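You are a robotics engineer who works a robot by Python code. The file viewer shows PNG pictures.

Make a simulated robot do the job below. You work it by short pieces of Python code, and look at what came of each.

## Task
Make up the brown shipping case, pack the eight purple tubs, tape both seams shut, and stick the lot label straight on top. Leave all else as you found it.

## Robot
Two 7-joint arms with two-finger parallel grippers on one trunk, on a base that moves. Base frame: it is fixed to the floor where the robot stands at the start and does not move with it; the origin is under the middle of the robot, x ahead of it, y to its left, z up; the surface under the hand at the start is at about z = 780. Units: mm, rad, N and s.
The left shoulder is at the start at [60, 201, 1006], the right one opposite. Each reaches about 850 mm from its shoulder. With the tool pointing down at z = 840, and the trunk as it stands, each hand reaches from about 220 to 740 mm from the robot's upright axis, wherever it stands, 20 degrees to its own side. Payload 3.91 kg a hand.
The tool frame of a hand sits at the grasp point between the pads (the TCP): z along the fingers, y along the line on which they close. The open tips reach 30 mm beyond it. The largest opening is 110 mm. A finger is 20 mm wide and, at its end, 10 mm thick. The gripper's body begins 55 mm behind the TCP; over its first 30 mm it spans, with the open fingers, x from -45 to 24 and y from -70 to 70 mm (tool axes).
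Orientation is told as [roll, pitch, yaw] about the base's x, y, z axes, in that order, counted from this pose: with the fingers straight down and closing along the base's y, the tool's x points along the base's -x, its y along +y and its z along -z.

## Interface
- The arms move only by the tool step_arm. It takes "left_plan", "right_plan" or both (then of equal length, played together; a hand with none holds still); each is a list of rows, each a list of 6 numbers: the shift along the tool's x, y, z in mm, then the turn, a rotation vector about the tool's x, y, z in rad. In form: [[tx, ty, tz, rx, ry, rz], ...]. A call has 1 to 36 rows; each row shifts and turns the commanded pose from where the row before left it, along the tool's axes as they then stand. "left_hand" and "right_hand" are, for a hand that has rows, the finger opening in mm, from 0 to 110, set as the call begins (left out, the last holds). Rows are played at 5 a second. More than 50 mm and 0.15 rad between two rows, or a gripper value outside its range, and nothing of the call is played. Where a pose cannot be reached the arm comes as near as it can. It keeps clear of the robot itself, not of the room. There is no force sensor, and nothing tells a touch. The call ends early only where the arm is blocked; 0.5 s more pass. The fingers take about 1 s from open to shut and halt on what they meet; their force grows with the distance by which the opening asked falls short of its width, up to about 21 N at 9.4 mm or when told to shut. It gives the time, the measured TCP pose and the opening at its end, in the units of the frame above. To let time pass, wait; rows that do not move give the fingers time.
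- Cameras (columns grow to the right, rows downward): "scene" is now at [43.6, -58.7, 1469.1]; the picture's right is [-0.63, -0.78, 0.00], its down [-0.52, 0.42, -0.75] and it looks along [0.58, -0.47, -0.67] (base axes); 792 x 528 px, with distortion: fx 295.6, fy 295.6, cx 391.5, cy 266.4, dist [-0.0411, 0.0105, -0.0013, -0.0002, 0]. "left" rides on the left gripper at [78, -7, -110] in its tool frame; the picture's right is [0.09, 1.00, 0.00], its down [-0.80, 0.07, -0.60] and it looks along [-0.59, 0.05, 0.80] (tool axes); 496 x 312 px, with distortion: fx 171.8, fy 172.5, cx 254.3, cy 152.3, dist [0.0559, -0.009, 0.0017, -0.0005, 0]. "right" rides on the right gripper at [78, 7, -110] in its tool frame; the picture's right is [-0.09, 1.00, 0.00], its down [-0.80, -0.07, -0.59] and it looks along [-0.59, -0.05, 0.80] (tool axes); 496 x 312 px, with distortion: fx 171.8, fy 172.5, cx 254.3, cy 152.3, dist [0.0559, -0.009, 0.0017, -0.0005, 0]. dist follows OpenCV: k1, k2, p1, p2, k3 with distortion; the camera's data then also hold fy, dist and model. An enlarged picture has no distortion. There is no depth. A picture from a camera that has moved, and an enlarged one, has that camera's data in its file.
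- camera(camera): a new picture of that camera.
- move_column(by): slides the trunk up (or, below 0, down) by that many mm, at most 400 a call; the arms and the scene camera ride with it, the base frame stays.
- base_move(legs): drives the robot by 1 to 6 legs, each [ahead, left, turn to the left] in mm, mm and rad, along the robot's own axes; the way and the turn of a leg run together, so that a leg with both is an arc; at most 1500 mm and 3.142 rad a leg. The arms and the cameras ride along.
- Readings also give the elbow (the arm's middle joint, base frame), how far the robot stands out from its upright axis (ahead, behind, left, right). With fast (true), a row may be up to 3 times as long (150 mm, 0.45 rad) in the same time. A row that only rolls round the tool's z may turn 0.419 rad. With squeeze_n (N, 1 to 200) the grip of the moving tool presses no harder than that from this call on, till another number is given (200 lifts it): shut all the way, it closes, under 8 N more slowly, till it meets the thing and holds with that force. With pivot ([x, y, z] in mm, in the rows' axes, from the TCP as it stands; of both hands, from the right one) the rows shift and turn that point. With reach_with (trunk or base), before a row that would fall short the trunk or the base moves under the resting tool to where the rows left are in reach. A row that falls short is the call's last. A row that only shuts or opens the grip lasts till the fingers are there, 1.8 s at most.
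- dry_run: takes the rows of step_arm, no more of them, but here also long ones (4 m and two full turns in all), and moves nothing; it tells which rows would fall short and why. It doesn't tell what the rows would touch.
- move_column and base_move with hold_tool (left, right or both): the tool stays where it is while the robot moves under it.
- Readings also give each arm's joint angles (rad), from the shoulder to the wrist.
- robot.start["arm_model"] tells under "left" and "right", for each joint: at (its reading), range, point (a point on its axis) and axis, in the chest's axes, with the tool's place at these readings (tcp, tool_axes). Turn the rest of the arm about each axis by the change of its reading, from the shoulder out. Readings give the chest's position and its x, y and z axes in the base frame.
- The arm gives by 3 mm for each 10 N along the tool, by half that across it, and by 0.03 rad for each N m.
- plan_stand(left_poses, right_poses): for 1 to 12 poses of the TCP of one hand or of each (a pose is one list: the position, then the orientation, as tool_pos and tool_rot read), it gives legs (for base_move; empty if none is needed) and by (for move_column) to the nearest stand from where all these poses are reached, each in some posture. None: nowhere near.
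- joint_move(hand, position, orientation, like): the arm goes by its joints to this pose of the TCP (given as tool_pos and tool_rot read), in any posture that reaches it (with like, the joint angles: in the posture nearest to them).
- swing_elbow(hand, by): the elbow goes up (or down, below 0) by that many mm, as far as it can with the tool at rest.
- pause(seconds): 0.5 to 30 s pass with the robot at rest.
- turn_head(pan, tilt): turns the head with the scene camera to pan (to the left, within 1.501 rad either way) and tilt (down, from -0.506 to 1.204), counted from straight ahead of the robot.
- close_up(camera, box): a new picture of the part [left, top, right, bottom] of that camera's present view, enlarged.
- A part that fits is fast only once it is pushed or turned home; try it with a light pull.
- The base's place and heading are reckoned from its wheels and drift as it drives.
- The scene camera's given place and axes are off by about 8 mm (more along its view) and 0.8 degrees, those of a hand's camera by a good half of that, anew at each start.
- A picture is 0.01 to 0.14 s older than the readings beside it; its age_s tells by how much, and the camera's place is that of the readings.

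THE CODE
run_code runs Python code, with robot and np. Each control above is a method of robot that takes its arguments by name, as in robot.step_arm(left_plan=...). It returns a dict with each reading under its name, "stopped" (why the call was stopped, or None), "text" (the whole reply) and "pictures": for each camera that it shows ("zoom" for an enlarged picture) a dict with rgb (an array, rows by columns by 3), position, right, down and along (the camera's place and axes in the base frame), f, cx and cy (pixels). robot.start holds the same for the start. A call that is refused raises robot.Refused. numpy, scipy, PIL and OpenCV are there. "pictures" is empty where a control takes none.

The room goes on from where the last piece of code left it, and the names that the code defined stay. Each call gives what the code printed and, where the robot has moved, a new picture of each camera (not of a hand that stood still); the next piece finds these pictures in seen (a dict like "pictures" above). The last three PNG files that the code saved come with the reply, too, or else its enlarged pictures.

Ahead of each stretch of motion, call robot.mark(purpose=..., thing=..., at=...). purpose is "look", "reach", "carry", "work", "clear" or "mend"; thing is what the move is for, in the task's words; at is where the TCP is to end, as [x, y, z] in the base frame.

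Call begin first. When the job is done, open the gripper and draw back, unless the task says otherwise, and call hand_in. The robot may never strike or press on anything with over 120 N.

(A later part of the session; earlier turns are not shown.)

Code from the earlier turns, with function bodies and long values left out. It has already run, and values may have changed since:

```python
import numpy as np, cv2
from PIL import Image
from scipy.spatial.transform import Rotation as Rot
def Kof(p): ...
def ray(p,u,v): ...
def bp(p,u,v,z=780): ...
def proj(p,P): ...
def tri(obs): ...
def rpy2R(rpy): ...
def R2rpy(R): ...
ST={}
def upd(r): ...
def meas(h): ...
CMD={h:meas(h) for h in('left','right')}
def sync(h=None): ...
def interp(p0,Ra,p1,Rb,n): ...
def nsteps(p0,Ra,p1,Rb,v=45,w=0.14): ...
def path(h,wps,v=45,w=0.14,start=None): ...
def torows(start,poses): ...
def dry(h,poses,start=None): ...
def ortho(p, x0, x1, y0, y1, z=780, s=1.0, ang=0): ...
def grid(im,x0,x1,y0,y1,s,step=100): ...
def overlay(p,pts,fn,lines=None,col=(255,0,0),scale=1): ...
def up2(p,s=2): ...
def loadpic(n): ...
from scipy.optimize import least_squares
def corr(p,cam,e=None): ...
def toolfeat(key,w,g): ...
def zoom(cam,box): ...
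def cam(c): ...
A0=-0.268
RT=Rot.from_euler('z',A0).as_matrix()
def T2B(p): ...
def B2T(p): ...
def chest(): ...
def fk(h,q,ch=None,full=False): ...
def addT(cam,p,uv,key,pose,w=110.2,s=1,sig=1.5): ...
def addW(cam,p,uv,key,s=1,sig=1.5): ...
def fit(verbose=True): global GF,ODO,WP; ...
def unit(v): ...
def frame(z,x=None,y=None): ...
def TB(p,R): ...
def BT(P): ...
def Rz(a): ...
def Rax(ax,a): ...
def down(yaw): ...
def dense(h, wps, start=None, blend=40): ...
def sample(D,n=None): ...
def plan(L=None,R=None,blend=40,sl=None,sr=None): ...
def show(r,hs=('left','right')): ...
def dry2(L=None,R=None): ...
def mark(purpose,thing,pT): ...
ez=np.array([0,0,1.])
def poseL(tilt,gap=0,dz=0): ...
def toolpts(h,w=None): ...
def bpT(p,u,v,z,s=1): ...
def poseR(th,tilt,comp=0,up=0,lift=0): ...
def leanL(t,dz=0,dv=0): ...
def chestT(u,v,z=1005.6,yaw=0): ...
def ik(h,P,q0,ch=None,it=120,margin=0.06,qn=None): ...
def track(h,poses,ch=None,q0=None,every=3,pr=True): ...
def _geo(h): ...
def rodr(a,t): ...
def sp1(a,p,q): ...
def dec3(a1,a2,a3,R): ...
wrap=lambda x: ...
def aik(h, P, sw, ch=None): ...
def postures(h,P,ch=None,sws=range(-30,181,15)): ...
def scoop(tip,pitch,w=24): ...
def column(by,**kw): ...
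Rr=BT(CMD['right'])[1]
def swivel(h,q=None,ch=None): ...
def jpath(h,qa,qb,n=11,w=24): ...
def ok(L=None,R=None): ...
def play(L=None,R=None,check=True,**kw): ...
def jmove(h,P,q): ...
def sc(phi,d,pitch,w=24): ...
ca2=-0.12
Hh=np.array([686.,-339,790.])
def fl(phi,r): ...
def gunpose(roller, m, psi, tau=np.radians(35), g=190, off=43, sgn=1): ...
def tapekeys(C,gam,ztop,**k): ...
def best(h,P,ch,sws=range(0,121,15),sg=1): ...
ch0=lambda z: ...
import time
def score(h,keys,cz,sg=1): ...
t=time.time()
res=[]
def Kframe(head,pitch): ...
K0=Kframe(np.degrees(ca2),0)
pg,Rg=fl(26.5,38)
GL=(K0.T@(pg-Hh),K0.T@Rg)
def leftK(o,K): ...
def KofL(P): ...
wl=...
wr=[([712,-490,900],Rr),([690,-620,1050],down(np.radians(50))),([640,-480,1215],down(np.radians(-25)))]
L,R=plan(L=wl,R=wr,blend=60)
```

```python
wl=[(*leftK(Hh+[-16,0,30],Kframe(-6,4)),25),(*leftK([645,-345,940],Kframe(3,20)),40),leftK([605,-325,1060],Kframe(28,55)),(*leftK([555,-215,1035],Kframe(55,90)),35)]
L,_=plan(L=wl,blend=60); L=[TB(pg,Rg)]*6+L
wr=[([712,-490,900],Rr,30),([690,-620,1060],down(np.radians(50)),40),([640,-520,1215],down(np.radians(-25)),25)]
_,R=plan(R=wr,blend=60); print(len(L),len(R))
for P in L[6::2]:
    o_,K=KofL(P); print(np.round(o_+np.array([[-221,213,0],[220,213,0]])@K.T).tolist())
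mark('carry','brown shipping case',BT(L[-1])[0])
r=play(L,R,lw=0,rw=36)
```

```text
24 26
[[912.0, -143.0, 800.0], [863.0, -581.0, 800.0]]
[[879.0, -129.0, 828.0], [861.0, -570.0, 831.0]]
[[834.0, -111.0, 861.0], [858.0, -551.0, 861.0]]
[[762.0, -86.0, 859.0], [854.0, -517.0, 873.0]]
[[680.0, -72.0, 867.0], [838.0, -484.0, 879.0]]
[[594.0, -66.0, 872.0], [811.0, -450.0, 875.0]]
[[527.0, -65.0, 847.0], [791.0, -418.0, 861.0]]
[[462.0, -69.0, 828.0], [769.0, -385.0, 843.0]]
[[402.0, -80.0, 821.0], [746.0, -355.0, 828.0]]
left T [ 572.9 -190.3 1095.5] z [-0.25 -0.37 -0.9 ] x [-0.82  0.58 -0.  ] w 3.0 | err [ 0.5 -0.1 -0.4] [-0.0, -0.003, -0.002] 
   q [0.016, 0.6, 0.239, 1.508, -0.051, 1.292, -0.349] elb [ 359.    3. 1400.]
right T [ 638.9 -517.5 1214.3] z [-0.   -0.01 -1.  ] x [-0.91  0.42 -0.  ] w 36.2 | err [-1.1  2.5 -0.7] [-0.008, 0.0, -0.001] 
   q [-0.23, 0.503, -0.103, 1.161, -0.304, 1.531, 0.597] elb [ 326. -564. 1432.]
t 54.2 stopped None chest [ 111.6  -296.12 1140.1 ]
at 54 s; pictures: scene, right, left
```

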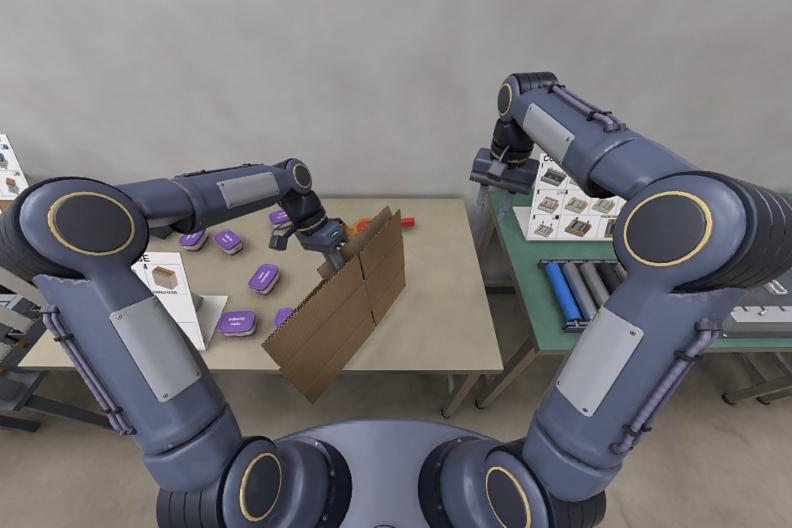

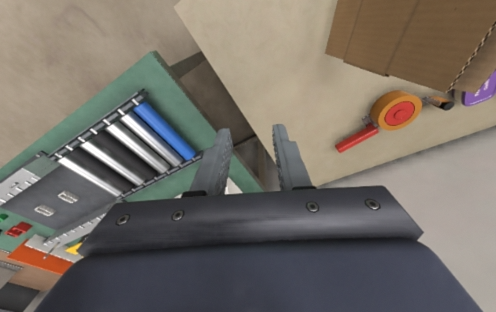

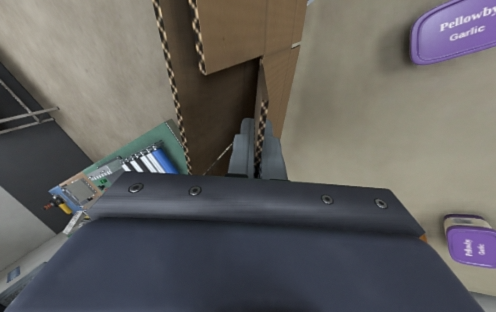

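```python
CL,CW,HL,HS,FLP=261.,180.,127.,121.,87.
def tube_model(o,K,th,sA=41,top=(26.5,0,0,0),bot=(0,0,0,0)):
    # walls in order A(long), B(short), C(long), D(short); e2 points down; flap angle + outwards
    e1,e2,e3=K.T; th=np.radians(th); d=-e1*np.cos(th)-e3*np.sin(th)
    c0=o-e1*sA; c1=c0+e1*CL; c2=c1+d*CW-e3*3*max(np.cos(th),0); c3=c0+d*CW-e3*3*max(np.cos(th),0)
    cs=[c0,c1,c2,c3]; pts=[];ln=[]
    def quad(q):
        n=len(pts); pts.extend(q); ln.extend([(n+i,n+(i+1)%4) for i in range(4)])
    for i in range(4):
        a,b=cs[i],cs[(i+1)%4]; t=unit(b-a); nrm=np.cross(t,e2); dz=0 if i%2==0 else 3
        quad([a+e2*dz,b+e2*dz,b+e2*(HL-dz),a+e2*(HL-dz)])
        for ang,s,h0 in((top[i],-1,dz),(bot[i],1,HL-dz)):
            if ang is None: continue
            f=(s*e2*np.cos(np.radians(ang))+nrm*np.sin(np.radians(ang)))*FLP
            quad([a+t*3.5+e2*h0,b-t*3.5+e2*h0,b-t*3.5+e2*h0+f,a+t*3.5+e2*h0+f])
    return np.array(pts)@RT.T,ln
o_,K=KofL(CMD['left']); print(o_,K)
a=zoom('scene',[250,195,440,410]); pts,ln=tube_model(o_,K,1.5); overlay(a,pts,'g1.png',ln,scale=1.6)
b=zoom('scene',[330,195,430,275]); overlay(b,pts,'g2.png',ln)
hr=zoom('right',[310,0,496,160]); overlay(hr,pts,'g3.png',ln,scale=2)
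```

```text
[ 555. -215. 1035.] [[ 0.82 -0.    0.57]
 [-0.57 -0.    0.82]
 [ 0.   -1.   -0.  ]]
at 54 s; pictures: g1.png, g2.png, g3.png
```

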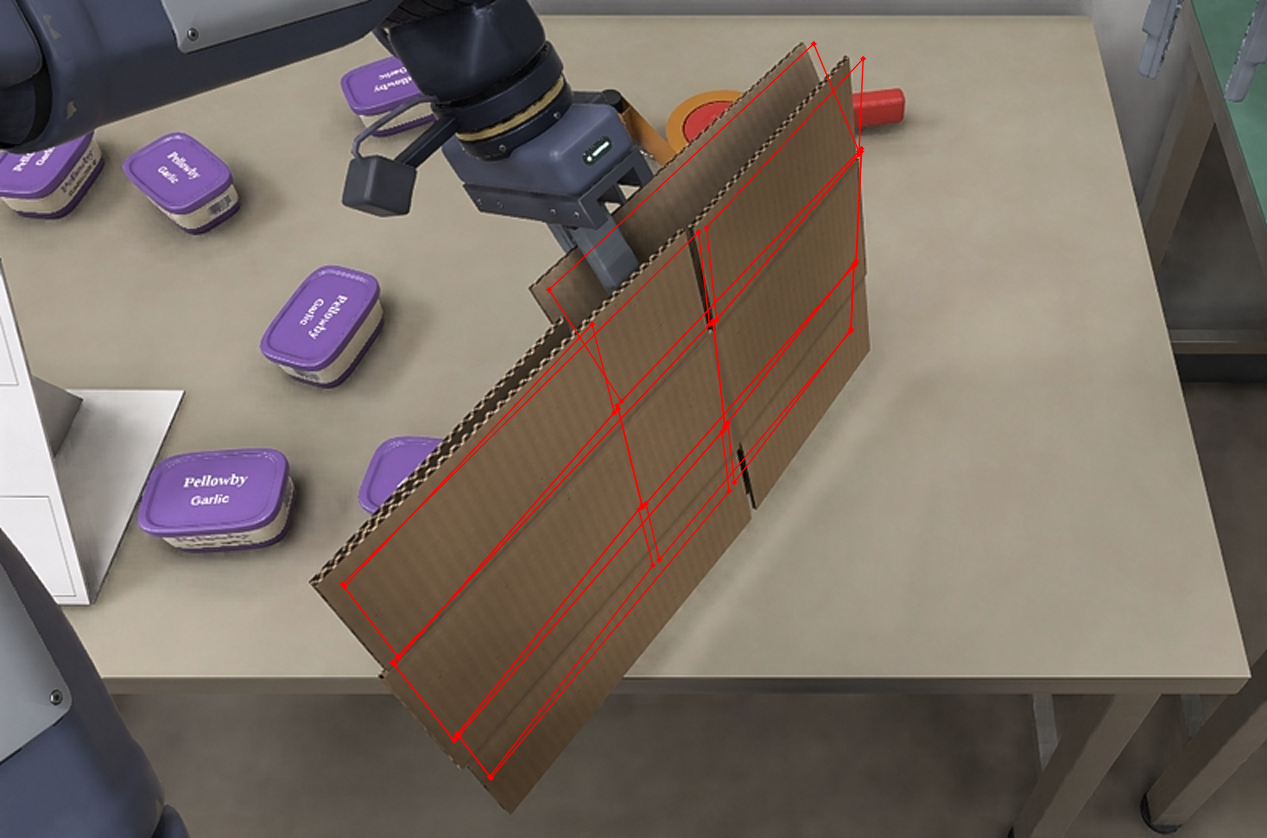

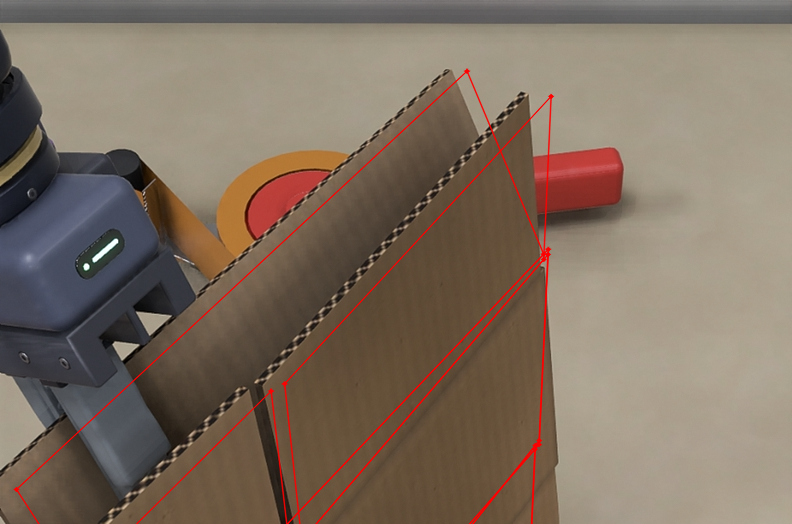

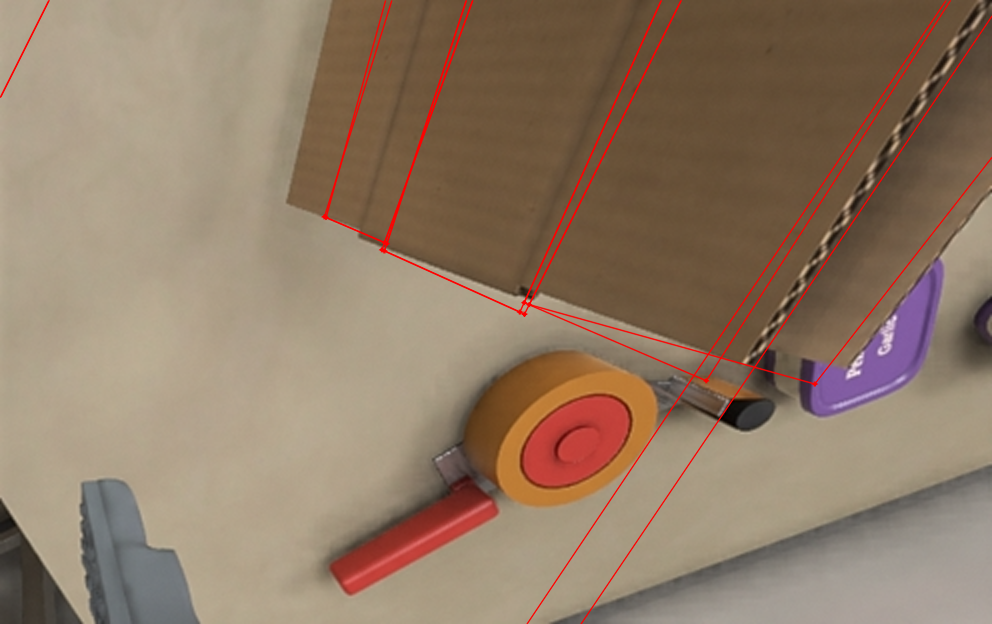

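```python
def O(p,s,d): return [(p,i,(np.array(uv)+.5)/s-.5) for i,uv in d.items()]
ob=O(a,1.6,{30:(315,585),25:(385,675),34:(512,812),31:(687,231),18:(694,229),19:(848,57),12:(857,157),15:(866,272),23:(870,349),35:(751,517),22:(755,509),6:(803,43),7:(530,286)})+O(hr,2,{23:(287,202),15:(359,236),12:(520,294),19:(745,362),6:(853,368)})
def res(x,det=False):
    global FLP,HL
    FLP,HL=x[8],x[9]
    pts,_=tube_model(o_+x[:3],Rot.from_rotvec(x[3:6]/200).as_matrix()@K,x[6],top=(x[7],x[10],x[10],x[10]),bot=(x[10],)*4)
    out=np.concatenate([proj(p,pts[i])[0]-uv for p,i,uv in ob])
    if det: print(out.reshape(-1,2).round(1).tolist())
    return np.r_[out,(x[6]-1.5),x[10]/2]
s=least_squares(res,[0,0,0,0,0,0,1.5,22,87,127,0],loss='soft_l1'); res(s.x,True); print(s.x)
of,Kf=o_+s.x[:3],Rot.from_rotvec(s.x[3:6]/200).as_matrix()@K; print(of,Kf)
pts,ln=tube_model(of,Kf,s.x[6],top=(s.x[7],0,0,0)); overlay(a,pts,'g1.png',ln,scale=1.6); print(B2T(pts[[18,19,12,13,6,7]]))
```

```text
[[2.0, -0.0], [-0.6, -0.7], [0.0, -1.7], [-0.6, 0.2], [0.4, -1.2], [2.7, -0.6], [1.0, 1.3], [-0.2, 1.0], [0.2, 1.1], [0.2, 0.3], [0.8, -0.4], [-0.4, 0.2], [0.0, 2.1], [0.2, 0.1], [1.9, -0.2], [-0.0, -0.5], [1.7, 0.8], [-0.5, -0.9]]
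[ -4.75   4.22  -2.5  -15.33   9.67  -2.54   2.7   23.96  93.06 127.45   1.37]
[ 550.25 -210.78 1032.5 ] [[ 0.81 -0.05  0.58]
 [-0.58 -0.08  0.81]
 [ 0.   -1.   -0.09]]
[[ 583.58 -238.51 1123.42]
 [ 730.3  -330.48 1123.28]
 [ 728.73 -339.43 1030.6 ]
 [ 576.07 -243.75 1030.75]
 [ 752.16 -300.13 1114.85]
 [ 545.93 -151.86 1113.6 ]]
at 54 s; pictures: g1.png
```

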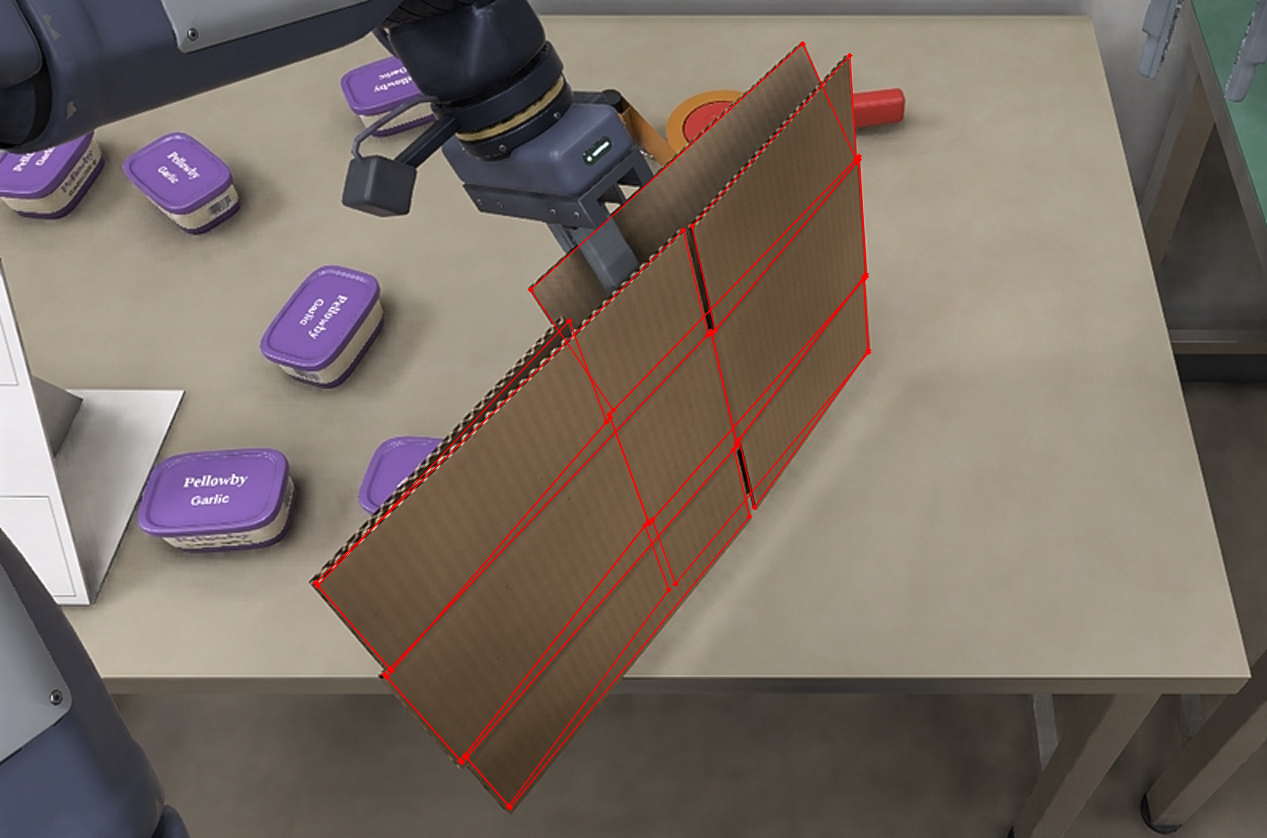

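```python
FLP,HL=91.,127.
pL,RL=BT(CMD['left']); GL=(Kf.T@(pL-of),Kf.T@RL); print(GL)
def rightK(o,K,th,x=72,h=46,out=0,sA=41):
    e1,e2,e3=K.T; th=np.radians(th); d=-e1*np.cos(th)-e3*np.sin(th); nB=np.cross(d,e2)
    piv=np.array(o)+e1*(CL-sA-1)-1.5*e3
    return piv+d*x+nB*(1.5+out)-e2*(h+30),frame(e2,x=d)
o1=np.array([552,-212,1032.]); K1=Kframe(55,90)
pr,Rr=rightK(o1,K1,2.5,h=110,out=2)
L,R=plan(L=[(*leftK(o1,K1),15)],R=[(pr+[0,-20,35],Rr),(pr,Rr,20)])
mark('reach','short flap of the brown shipping case',pr)
r=play(L,R,rw=22)
pts,ln=tube_model(o1,K1,2.5,top=(24,0,0,0))
hr=zoom('right',[170,60,350,190]); overlay(hr,np.vstack([pts,toolpts('right')]),'g1.png',ln,scale=2)
b=zoom('scene',[320,180,440,290]); overlay(b,pts,'g2.png',ln)
```

```text
(array([  6.25, -65.75,  23.84]), array([[-1.  , -0.01,  0.  ],
       [-0.  ,  0.36,  0.93],
       [-0.01,  0.93, -0.36]]))
left T [ 570.9 -196.2 1097.6] z [-0.21 -0.3  -0.93] x [-0.82  0.57  0.01] w 3.0 | err [ 0.1 -0.2 -0.1] [-0.001, 0.004, -0.005] 
   q [-0.045, 0.579, 0.218, 1.532, -0.112, 1.258, -0.276] elb [ 350.   -5. 1410.]
right T [ 667.4 -301.6 1170.8] z [ 0. -0. -1.] x [-0.84  0.54 -0.  ] w 22.0 | err [-0.5  1.5 -1.2] [-0.005, -0.002, -0.001] 
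   q [-0.531, 0.86, -0.08, 0.925, -0.257, 1.518, 1.075] elb [ 391. -452. 1392.]
t 56.1 stopped None chest [ 112.76 -296.21 1140.6 ]
at 56 s; pictures: scene, right, left, g1.png, g2.png
```

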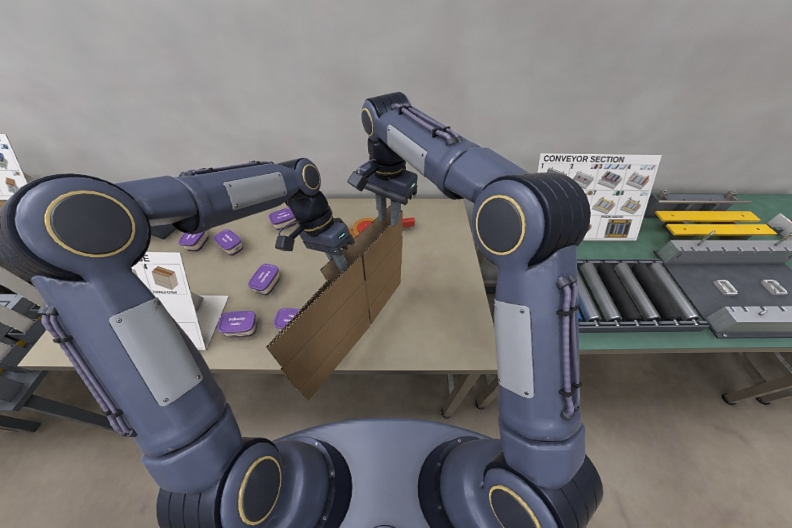

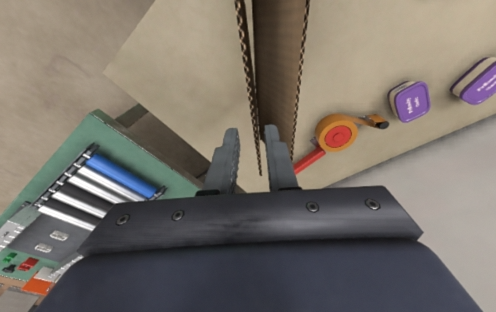

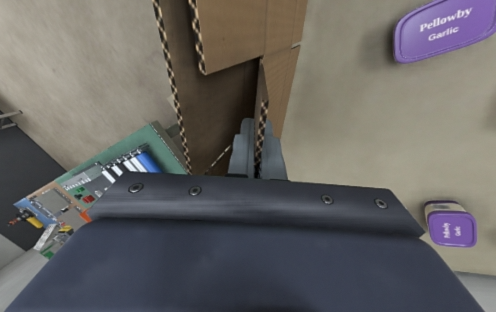

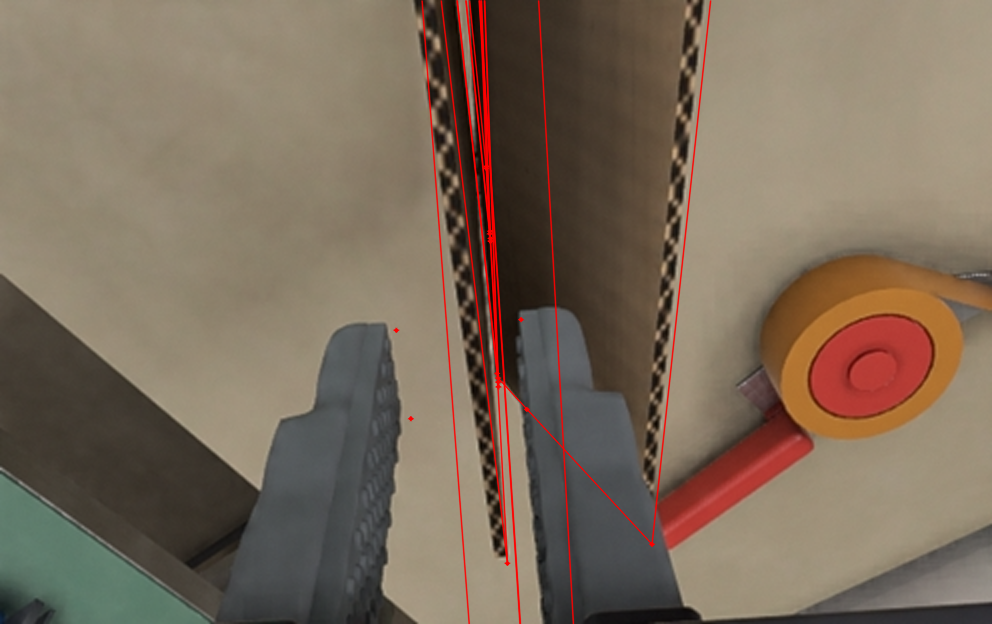

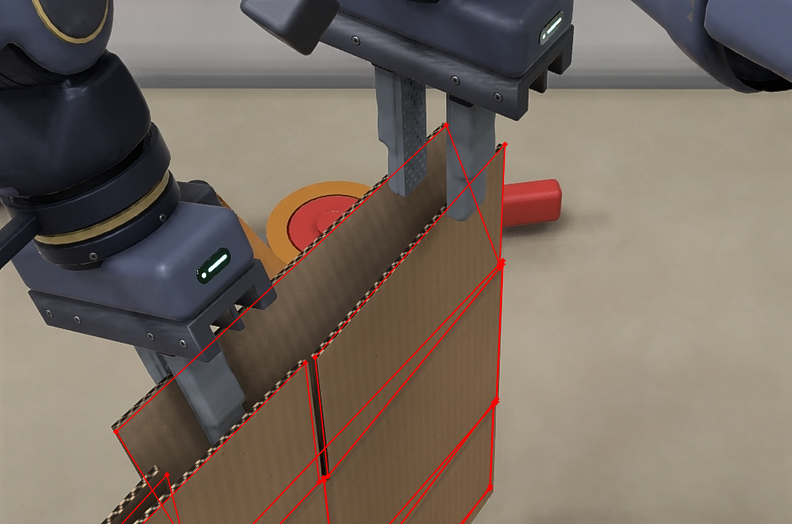

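```python
pr,Rr=rightK(o1,K1,2.5,h=46,out=1.5)
_,R=plan(R=[(pr,Rr,20)])
mark('reach','short flap of the brown shipping case',pr)
r=play(None,R)
R=[TB(*rightK(o1,K1,2.5,out=k)) for k in(1,0,0,0)]+[TB(*rightK(o1,K1,t)) for t in(5,9,15,22,30,38,46,54,60)]
o2=track('right',R+[TB(*rightK(o1,K1,t)) for t in range(66,121,6)],every=4)
mark('work','brown shipping case',BT(R[-1])[0])
r=play(None,R,rw=0); show(r,['left'])
pts,ln=tube_model(o1,K1,60,top=(24,0,0,0)); b=zoom('scene',[250,180,470,400]); overlay(b,pts,'g2.png',ln,scale=1.5)
```

```text
right T [ 668.  -300.4 1107.3] z [ 0.01 -0.   -1.  ] x [-0.84  0.54 -0.01] w 22.0 | err [-0.2  2.3 -0.7] [-0.004, -0.006, -0.003] 
   q [-0.489, 0.888, -0.056, 1.068, -0.284, 1.346, 1.105] elb [ 401. -455. 1386.]
t 57.3 stopped None chest [ 112.23 -296.15 1139.7 ]
0 [-0.48  0.89 -0.05  1.06 -0.28  1.35  1.09] elb [ 405. -455. 1380.] wr [ 668. -302. 1313.] 
4 [-0.47  0.89 -0.04  1.07 -0.29  1.35  1.05] elb [ 404. -457. 1381.] wr [ 667. -304. 1313.] 
8 [-0.39  0.81  0.04  1.17 -0.36  1.32  0.62] elb [ 398. -488. 1390.] wr [ 659. -334. 1313.] 
12 [-0.27  0.79  0.14  1.18 -0.44  1.33  0.07] elb [ 401. -519. 1386.] wr [ 666. -371. 1313.] 
16 [-0.18  0.81  0.22  1.12 -0.5   1.38 -0.38] elb [ 412. -535. 1373.] wr [ 684. -394. 1313.] 
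20 [-0.13  0.89  0.29  0.98 -0.56  1.44 -0.84] elb [ 430. -539. 1352.] wr [ 711. -408. 1313.] 
22 [-0.11  0.94  0.32  0.88 -0.59  1.49 -1.07] elb [ 441. -536. 1339.] wr [ 726. -411. 1313.] 
right T [ 665.1 -368.7 1108.6] z [ 0.01  0.01 -1.  ] x [-0.91 -0.42 -0.01] w 2.9 | err [-0.8  1.9  0.6] [0.008, -0.006, -0.002] 
   q [-0.279, 0.777, 0.131, 1.197, -0.426, 1.319, 0.08] elb [ 394. -520. 1388.]
t 61.0 stopped None chest [ 112.12 -296.5  1139.6 ]
left T [ 571.2 -196.7 1097.6] z [-0.21 -0.31 -0.93] x [-0.83  0.56  0.  ] w 3.0 | err [ 0.4 -0.6 -0.1] [-0.008, 0.007, -0.002] 
   q [-0.044, 0.579, 0.22, 1.529, -0.106, 1.262, -0.278] elb [ 354.   -6. 1408.]
t 61.0 stopped None chest [ 112.12 -296.5  1139.6 ]
at 61 s; pictures: scene, right, g2.png
```

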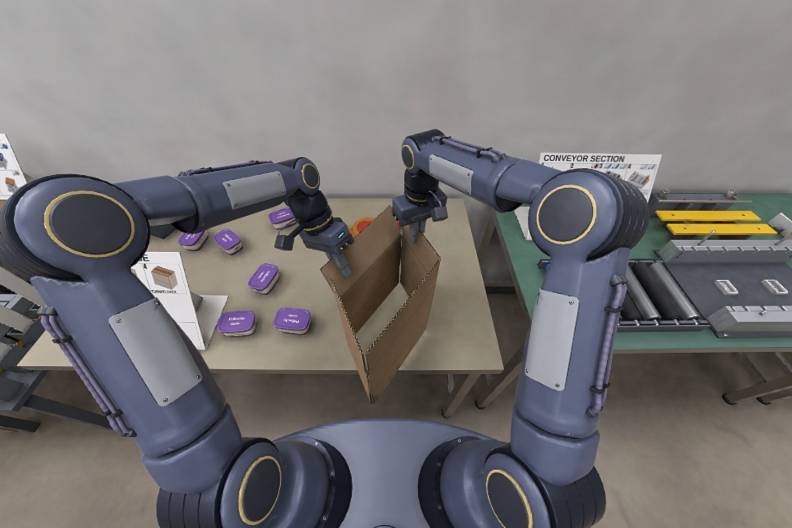

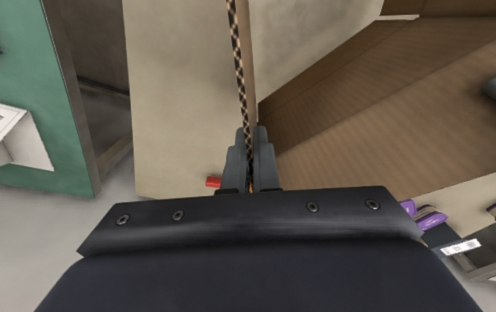

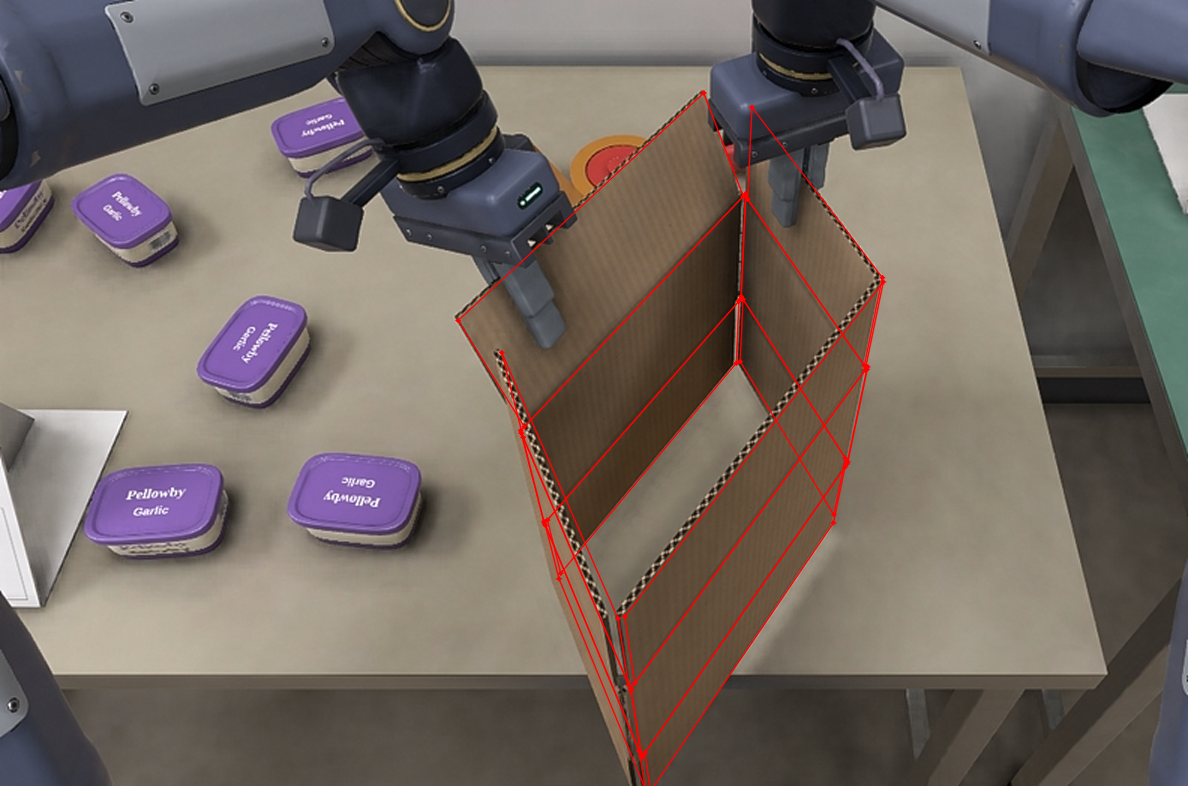

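```python
o2=np.array([451.5,-267,1032.])
st=[(o1,55,t) for t in(66,74,82,90,98,105,111,116,118,118)]
for f in np.array([.04,.12,.23,.36,.5,.64,.77,.88,.96,1]): st.append((o1+(o2-o1)*f,55+35*f,118-28*min(1,f*1.4)))
L=[TB(*leftK(o,Kframe(hd,90))) for o,hd,t in st]; R=[TB(*rightK(o,Kframe(hd,90),t)) for o,hd,t in st]
mark('work','brown shipping case',BT(R[-1])[0])
r=play(L,R)
def drive(ahead,left,turn=0,**kw):
    x0=np.array(ST['robot x, y, heading']); r=upd(robot.base_move(legs=[[float(ahead),float(left),float(turn)]],**kw)); x1=np.array(ST['robot x, y, heading'])
    Q=Rz(x1[2]-x0[2])
    for h in CMD:
        if kw.get('hold_tool') not in(h,'both'): CMD[h]=(np.r_[x1[:2],0]+Q@(CMD[h][0]-np.r_[x0[:2],0]),Q@CMD[h][1])
    show(r); print('base',B2T(np.r_[x1[:2],0]),x1[2]-A0); return r
mark('carry','brown shipping case',BT(R[-1])[0]+[89,97,0])
r=drive(89,97)
o_,K=KofL(CMD['left']); print(o_,K)
pts,ln=tube_model(o_,K,90,top=(24,0,0,0)); b=zoom('scene',[310,210,530,430]); overlay(b,pts,'g2.png',ln,scale=1.5)
```

```text
left T [ 458.5 -241.6 1097.3] z [-0.   -0.36 -0.93] x [-1.   -0.01  0.01] w 3.0 | err [ 0.8  1.6 -0.4] [-0.001, 0.005, -0.003] 
   q [-0.246, 0.248, 0.168, 2.07, -0.024, 0.82, 0.438] elb [ 249.   -1. 1455.]
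right T [ 670.7 -338.  1108.6] z [-0.  0. -1.] x [ 0. -1. -0.] w 2.9 | err [-1.3  2.5  0.6] [0.003, 0.003, 0.001] 
   q [-0.229, 0.86, 0.33, 1.115, -0.564, 1.4, -0.948] elb [ 418. -519. 1366.]
t 65.5 stopped None chest [ 111.92 -296.55 1139.9 ]
left T [ 549.8 -143.3 1098.3] z [-0.   -0.36 -0.93] x [-1.   -0.01  0.01] w 3.0 | err [ 2.8 -5.2  0.6] [-0.001, 0.003, -0.005] 
   q [-0.246, 0.248, 0.168, 2.07, -0.024, 0.82, 0.436] elb [ 340.   97. 1455.]
right T [ 760.5 -239.7 1107.8] z [-0.  0. -1.] x [-0. -1. -0.] w 2.9 | err [-0.9 -4.6 -0.2] [0.003, 0.005, -0.003] 
   q [-0.229, 0.86, 0.33, 1.114, -0.564, 1.4, -0.946] elb [ 507. -423. 1368.]
t 67.1 stopped None chest [ 201.95 -197.27 1140.  ]
base [ 197.33 -194.8     0.  ] 0.0020000000000000018
[ 540.81 -162.02 1032.  ] [[ 1. -0. -0.]
 [ 0. -0.  1.]
 [ 0. -1.  0.]]
at 67 s; pictures: scene, right, left, g2.png
```

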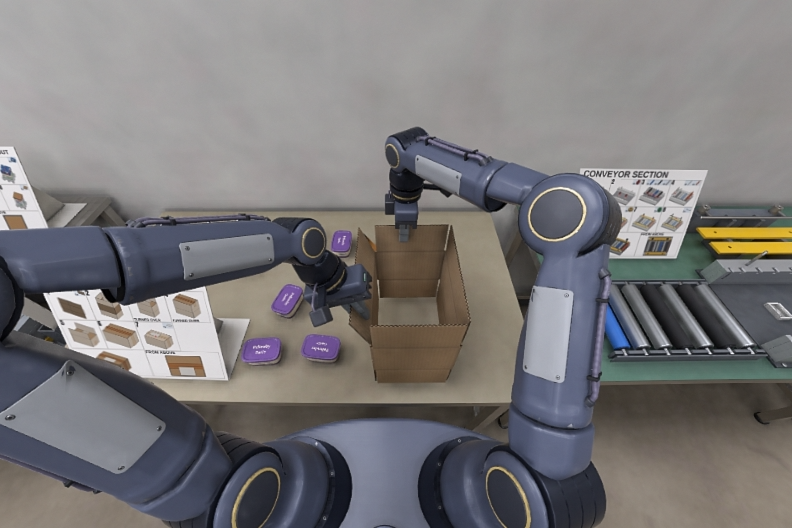

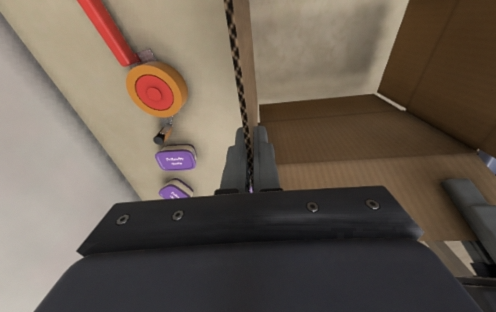

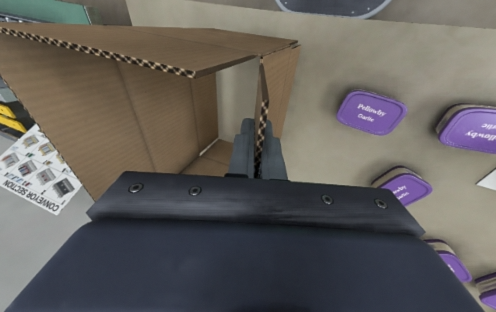

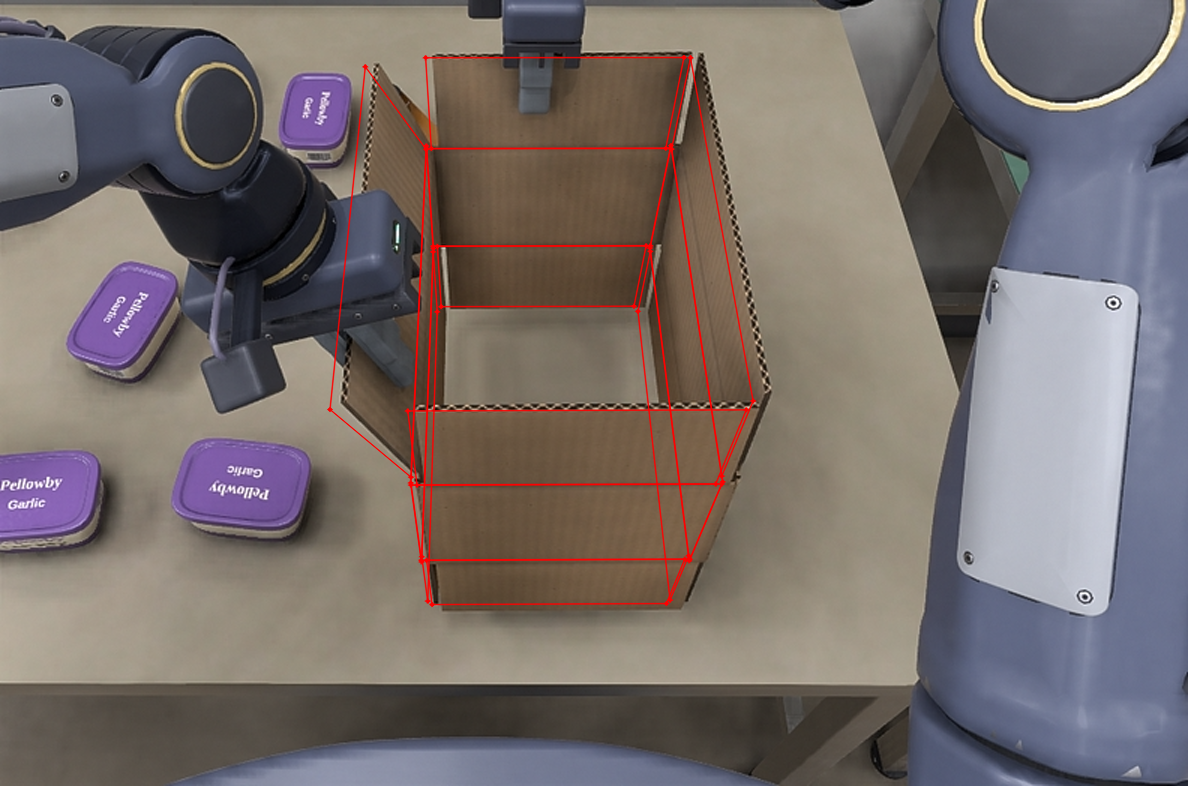

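```python
for h in CMD: CMD[h]=(CMD[h][0]+T2B([1.2,-7,0]),CMD[h][1])
def drive(ahead,left,turn=0,**kw):
    c0,C0=chest(); r=upd(robot.base_move(legs=[[float(ahead),float(left),float(turn)]],**kw)); c1,C1=chest()
    a=np.arctan2(C1[1,0],C1[0,0])-np.arctan2(C0[1,0],C0[0,0]); Q=Rz(a)
    for h in CMD:
        if kw.get('hold_tool') not in(h,'both'): CMD[h]=(np.r_[c1[:2],0]+Q@(CMD[h][0]-np.r_[c0[:2],0]),Q@CMD[h][1])
    show(r); print('heading',np.arctan2(C1[1,0],C1[0,0])-A0); return r
def shift(h,d,v=20): p,R=BT(CMD[h]); return (p+np.array(d,float),R,v)
L,R=plan(L=[shift('left',[0,0,-26],14),shift('left',[0,0,-34],5)],R=[shift('right',[0,0,-26],14),shift('right',[0,0,-34],5)])
mark('carry','brown shipping case',BT(R[-1])[0])
r=play(L,R)
r=play(None,[CMD['right']],rw=70)
o_,K=KofL(CMD['left']); print(o_,K)
pts,ln=tube_model(o_,K,90,top=(24,0,0,0)); b=zoom('scene',[310,210,530,430]); overlay(b,pts,'g2.png',ln,scale=1.5)
```

```text
left T [ 547.3 -144.3 1065. ] z [-0.   -0.37 -0.93] x [-1.   -0.01  0.01] w 3.0 | err [-1.   0.8  1.3] [-0.002, 0.005, -0.003] 
   q [-0.23, 0.314, 0.152, 2.121, -0.038, 0.703, 0.417] elb [ 361.   91. 1448.]
right T [ 759.7 -239.5 1073.4] z [-0.01  0.01 -1.  ] x [ 0.   -1.   -0.01] w 2.9 | err [-2.9  2.6 -0.6] [0.011, 0.008, 0.0] 
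   q [-0.206, 0.89, 0.318, 1.168, -0.571, 1.318, -0.935] elb [ 518. -421. 1355.]
t 68.4 stopped None chest [ 201.67 -197.76 1140.1 ]
right T [ 760.7 -240.  1073.7] z [-0.01  0.   -1.  ] x [-0. -1. -0.] w 69.4 | err [-1.9  2.1 -0.3] [0.003, 0.006, -0.004] 
   q [-0.211, 0.892, 0.314, 1.166, -0.576, 1.319, -0.932] elb [ 517. -423. 1359.]
t 69.5 stopped None chest [ 202.09 -199.3  1138.9 ]
[ 542.01 -169.02  998.  ] [[ 1. -0. -0.]
 [ 0. -0.  1.]
 [ 0. -1.  0.]]
at 70 s; pictures: scene, right, left, g2.png
```

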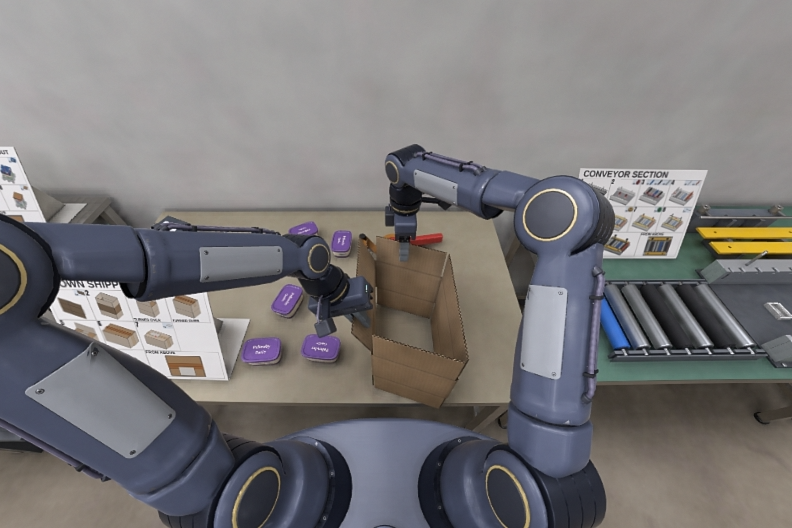

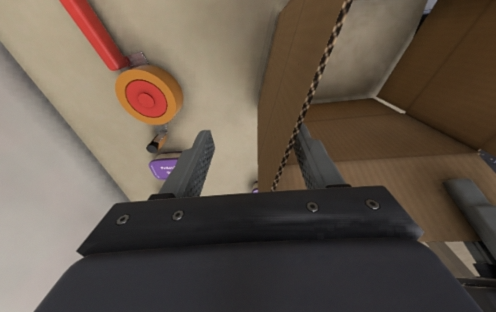

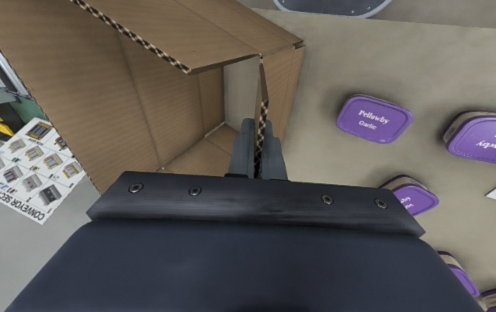

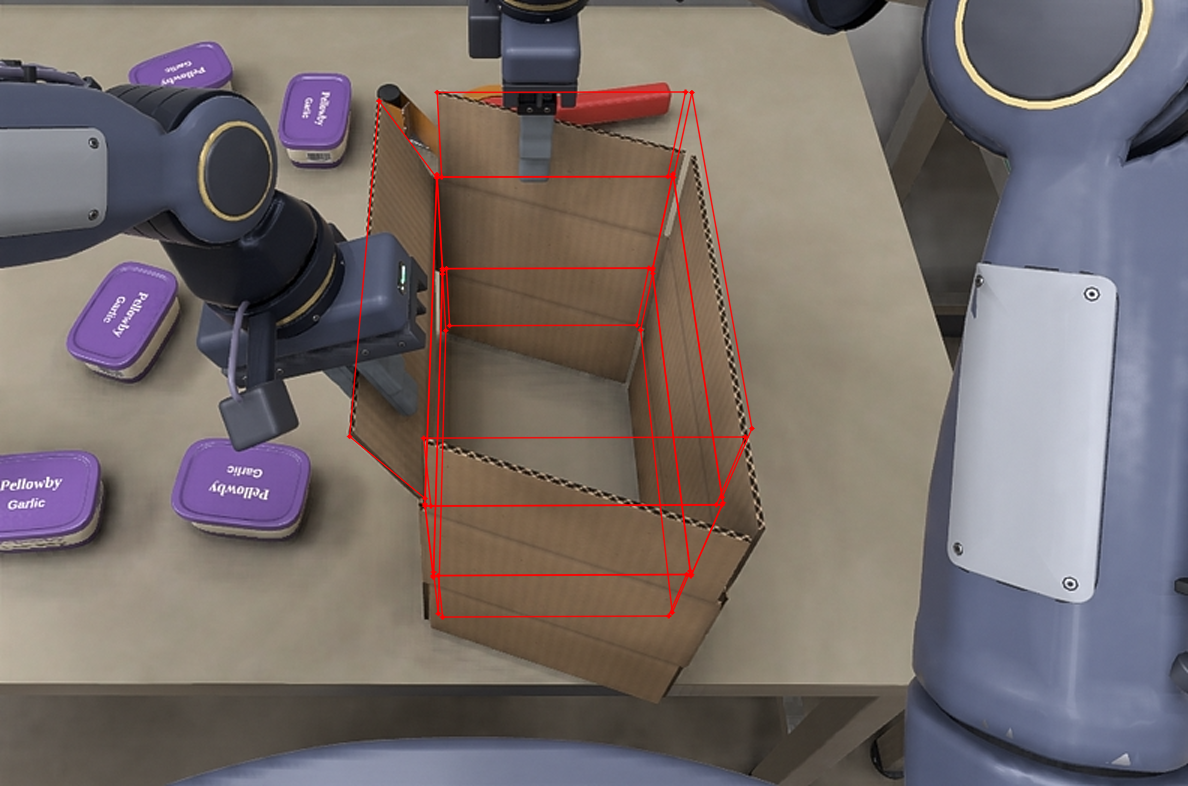

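```python
def fit_tube(ob,o,K,th,top,free=('u','v','yaw','th'),det=True):
    names=['u','v','z','yaw','tu','tv','th','A','B','C','D']
    def mk(x):
        d=dict(zip(free,x)); g=lambda k:d.get(k,0)
        Kx=Rot.from_rotvec(np.radians([g('tu'),g('tv'),g('yaw')])).as_matrix()@K
        return o+[g('u'),g('v'),g('z')],Kx,th+g('th'),tuple(t+g(n) for t,n in zip(top,'ABCD'))
    def res(x):
        a,b,c,d=mk(x); pts,_=tube_model(a,b,c,top=d); return np.concatenate([proj(p,pts[i])[0]-uv for p,i,uv in ob])
    s=least_squares(res,np.zeros(len(free)),loss='soft_l1')
    if det: print(s.fun.reshape(-1,2).round(1).tolist()); print(dict(zip(free,s.x.round(1).tolist())))
    return mk(s.x)
ob=O(b,1.5,{6:(378,101),7:(350,434),19:(441,93),18:(684,152),31:(693,157),30:(763,528),43:(750,538),42:(428,441),47:(658,701),46:(431,626)})
f=fit_tube(ob,o_,K,72,(24,0,0,0),free=('u','v','z','yaw','tu','tv','th','A')); print(f)
hr=zoom('right',[240,80,360,200]); Image.fromarray(up2(hr)).save('g1.png')
```

```text
[[0.1, -0.2], [-0.0, 0.6], [-1.6, 0.5], [1.4, 1.4], [-0.1, -0.6], [-1.0, 1.1], [2.9, -0.9], [-0.3, -1.7], [-0.2, -0.2], [0.2, -0.1]]
{'u': -4.1, 'v': 0.3, 'z': 5.7, 'yaw': 0.3, 'tu': 2.0, 'tv': 1.0, 'th': 0.3, 'A': 0.9}
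(array([ 537.95, -168.71, 1003.71]), array([[ 1.  , -0.02, -0.01],
       [ 0.01,  0.03,  1.  ],
       [-0.02, -1.  ,  0.03]]), np.float64(72.31412746360107), (np.float64(24.945402537083464), 0, 0, 0))
at 70 s; pictures: g1.png
```

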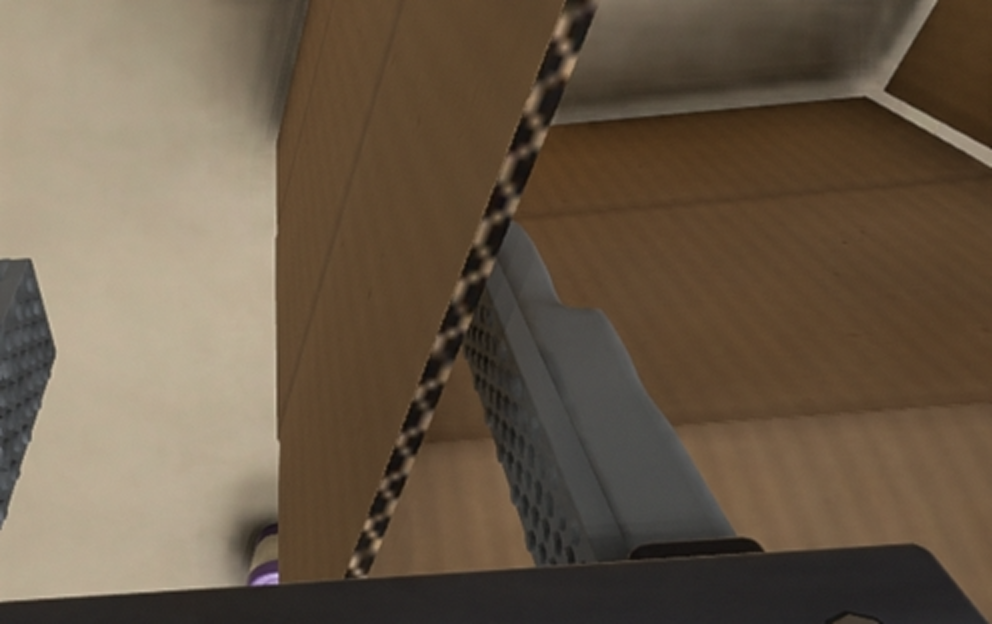

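```python
o3,K3=KofL(CMD['left']); off=BT(CMD['right'])[0]-rightK(o3,K3,90)[0]; print(off)
def both(o,t):
    p,Q=rightK(o,K3,t); return TB(*leftK(o,K3)),TB(p+off,Q)
st=[(0,0,85),(0,0,82),(0,0,82),(0,0,82),(0,0,82)]+[(-2,4,88),(-5,8,96),(-9,10,104),(-13,10,112),(-17,10,120),(-20,10,127),(-22,10,133),(-22,10,136),(-22,10,136),(-22,10,136)]
P=[both(o3+[du,0,dz],t) for du,dz,t in st]
mark('work','brown shipping case',BT(P[-1][1])[0])
r=play([p[0] for p in P],[p[1] for p in P],rw=0)
o_,K=KofL(CMD['left']); pts,ln=tube_model(o_,K,136,top=(24,0,0,0)); b=zoom('scene',[310,190,530,410]); overlay(b,pts,'g2.png',ln,scale=1.5)
```

```text
[0. 0. 0.]
left T [ 525.8 -143.8 1073.6] z [ 0.01 -0.37 -0.93] x [-1.   -0.02 -0.  ] w 3.0 | err [-0.4  1.4 -0.1] [-0.002, -0.007, 0.002] 
   q [-0.251, 0.239, 0.164, 2.183, -0.031, 0.705, 0.447] elb [ 338.   97. 1456.]
right T [ 789.6 -218.1 1084.3] z [-0.    0.01 -1.  ] x [ 0.72 -0.7  -0.  ] w 2.9 | err [-2.3  0.8  0.3] [0.006, 0.002, -0.007] 
   q [-0.208, 1.014, 0.442, 0.955, -0.682, 1.443, -1.719] elb [ 542. -405. 1326.]
t 72.7 stopped None chest [ 202.04 -199.11 1138.9 ]
at 73 s; pictures: scene, right, left, g2.png
```

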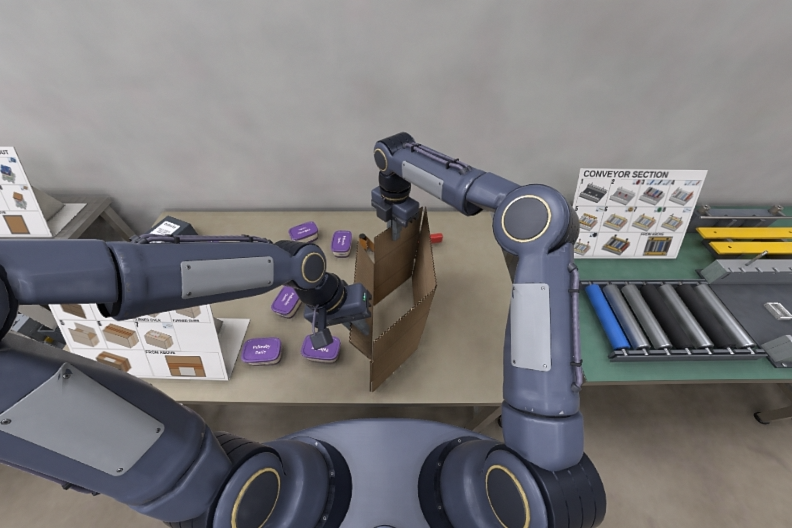

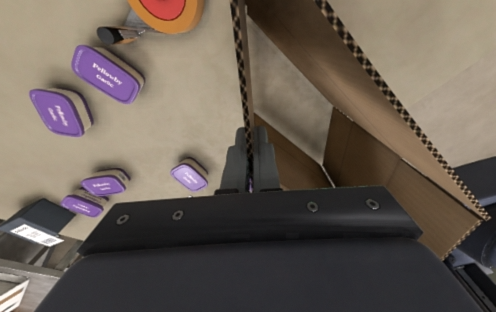

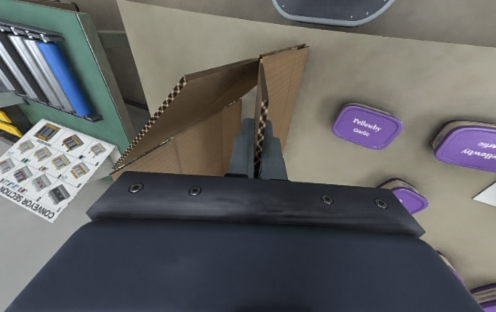

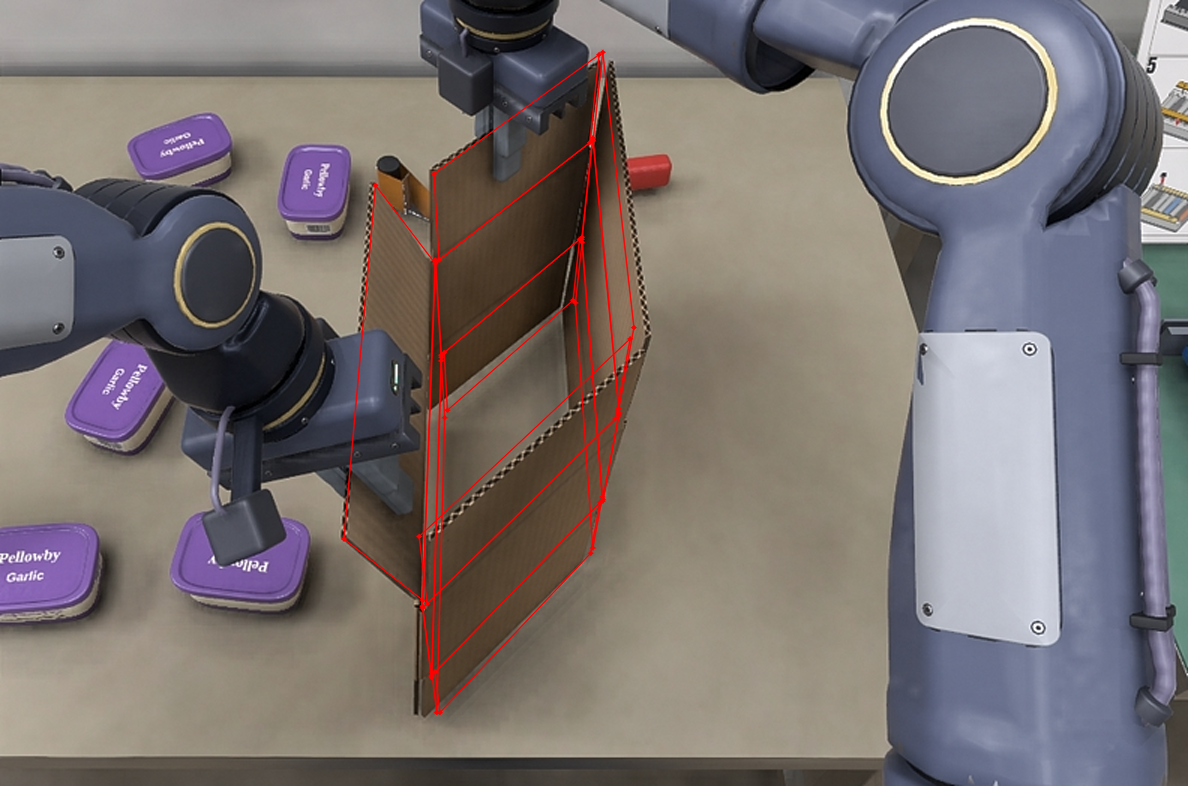

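```python
st=[(-21,10,133),(-18,10,126),(-14,10,118),(-10,9,110),(-6,7,102),(-3,4,95),(-1,2,91),(0,0,90)]
P=[both(o3+[du,0,dz],t) for du,dz,t in st]
mark('work','brown shipping case',BT(P[-1][1])[0])
r=play([p[0] for p in P],[p[1] for p in P],quiet=True)
r=play(None,[CMD['right']],rw=56)
o_,K=KofL(CMD['left']); pts,ln=tube_model(o_,K,90,top=(24,0,0,0)); b=zoom('scene',[310,210,530,430]); overlay(b,pts,'g2.png',ln,scale=1.5)
```

```text
right T [ 760.  -240.9 1073.6] z [-0.  0. -1.] x [-0. -1. -0.] w 56.2 | err [-2.6  1.1 -0.4] [0.001, 0.002, -0.004] 
   q [-0.222, 0.887, 0.293, 1.169, -0.562, 1.312, -0.937] elb [ 513. -422. 1359.]
t 76.0 stopped None chest [ 202.06 -199.2  1138.9 ]
at 76 s; pictures: scene, right, left, g2.png
```

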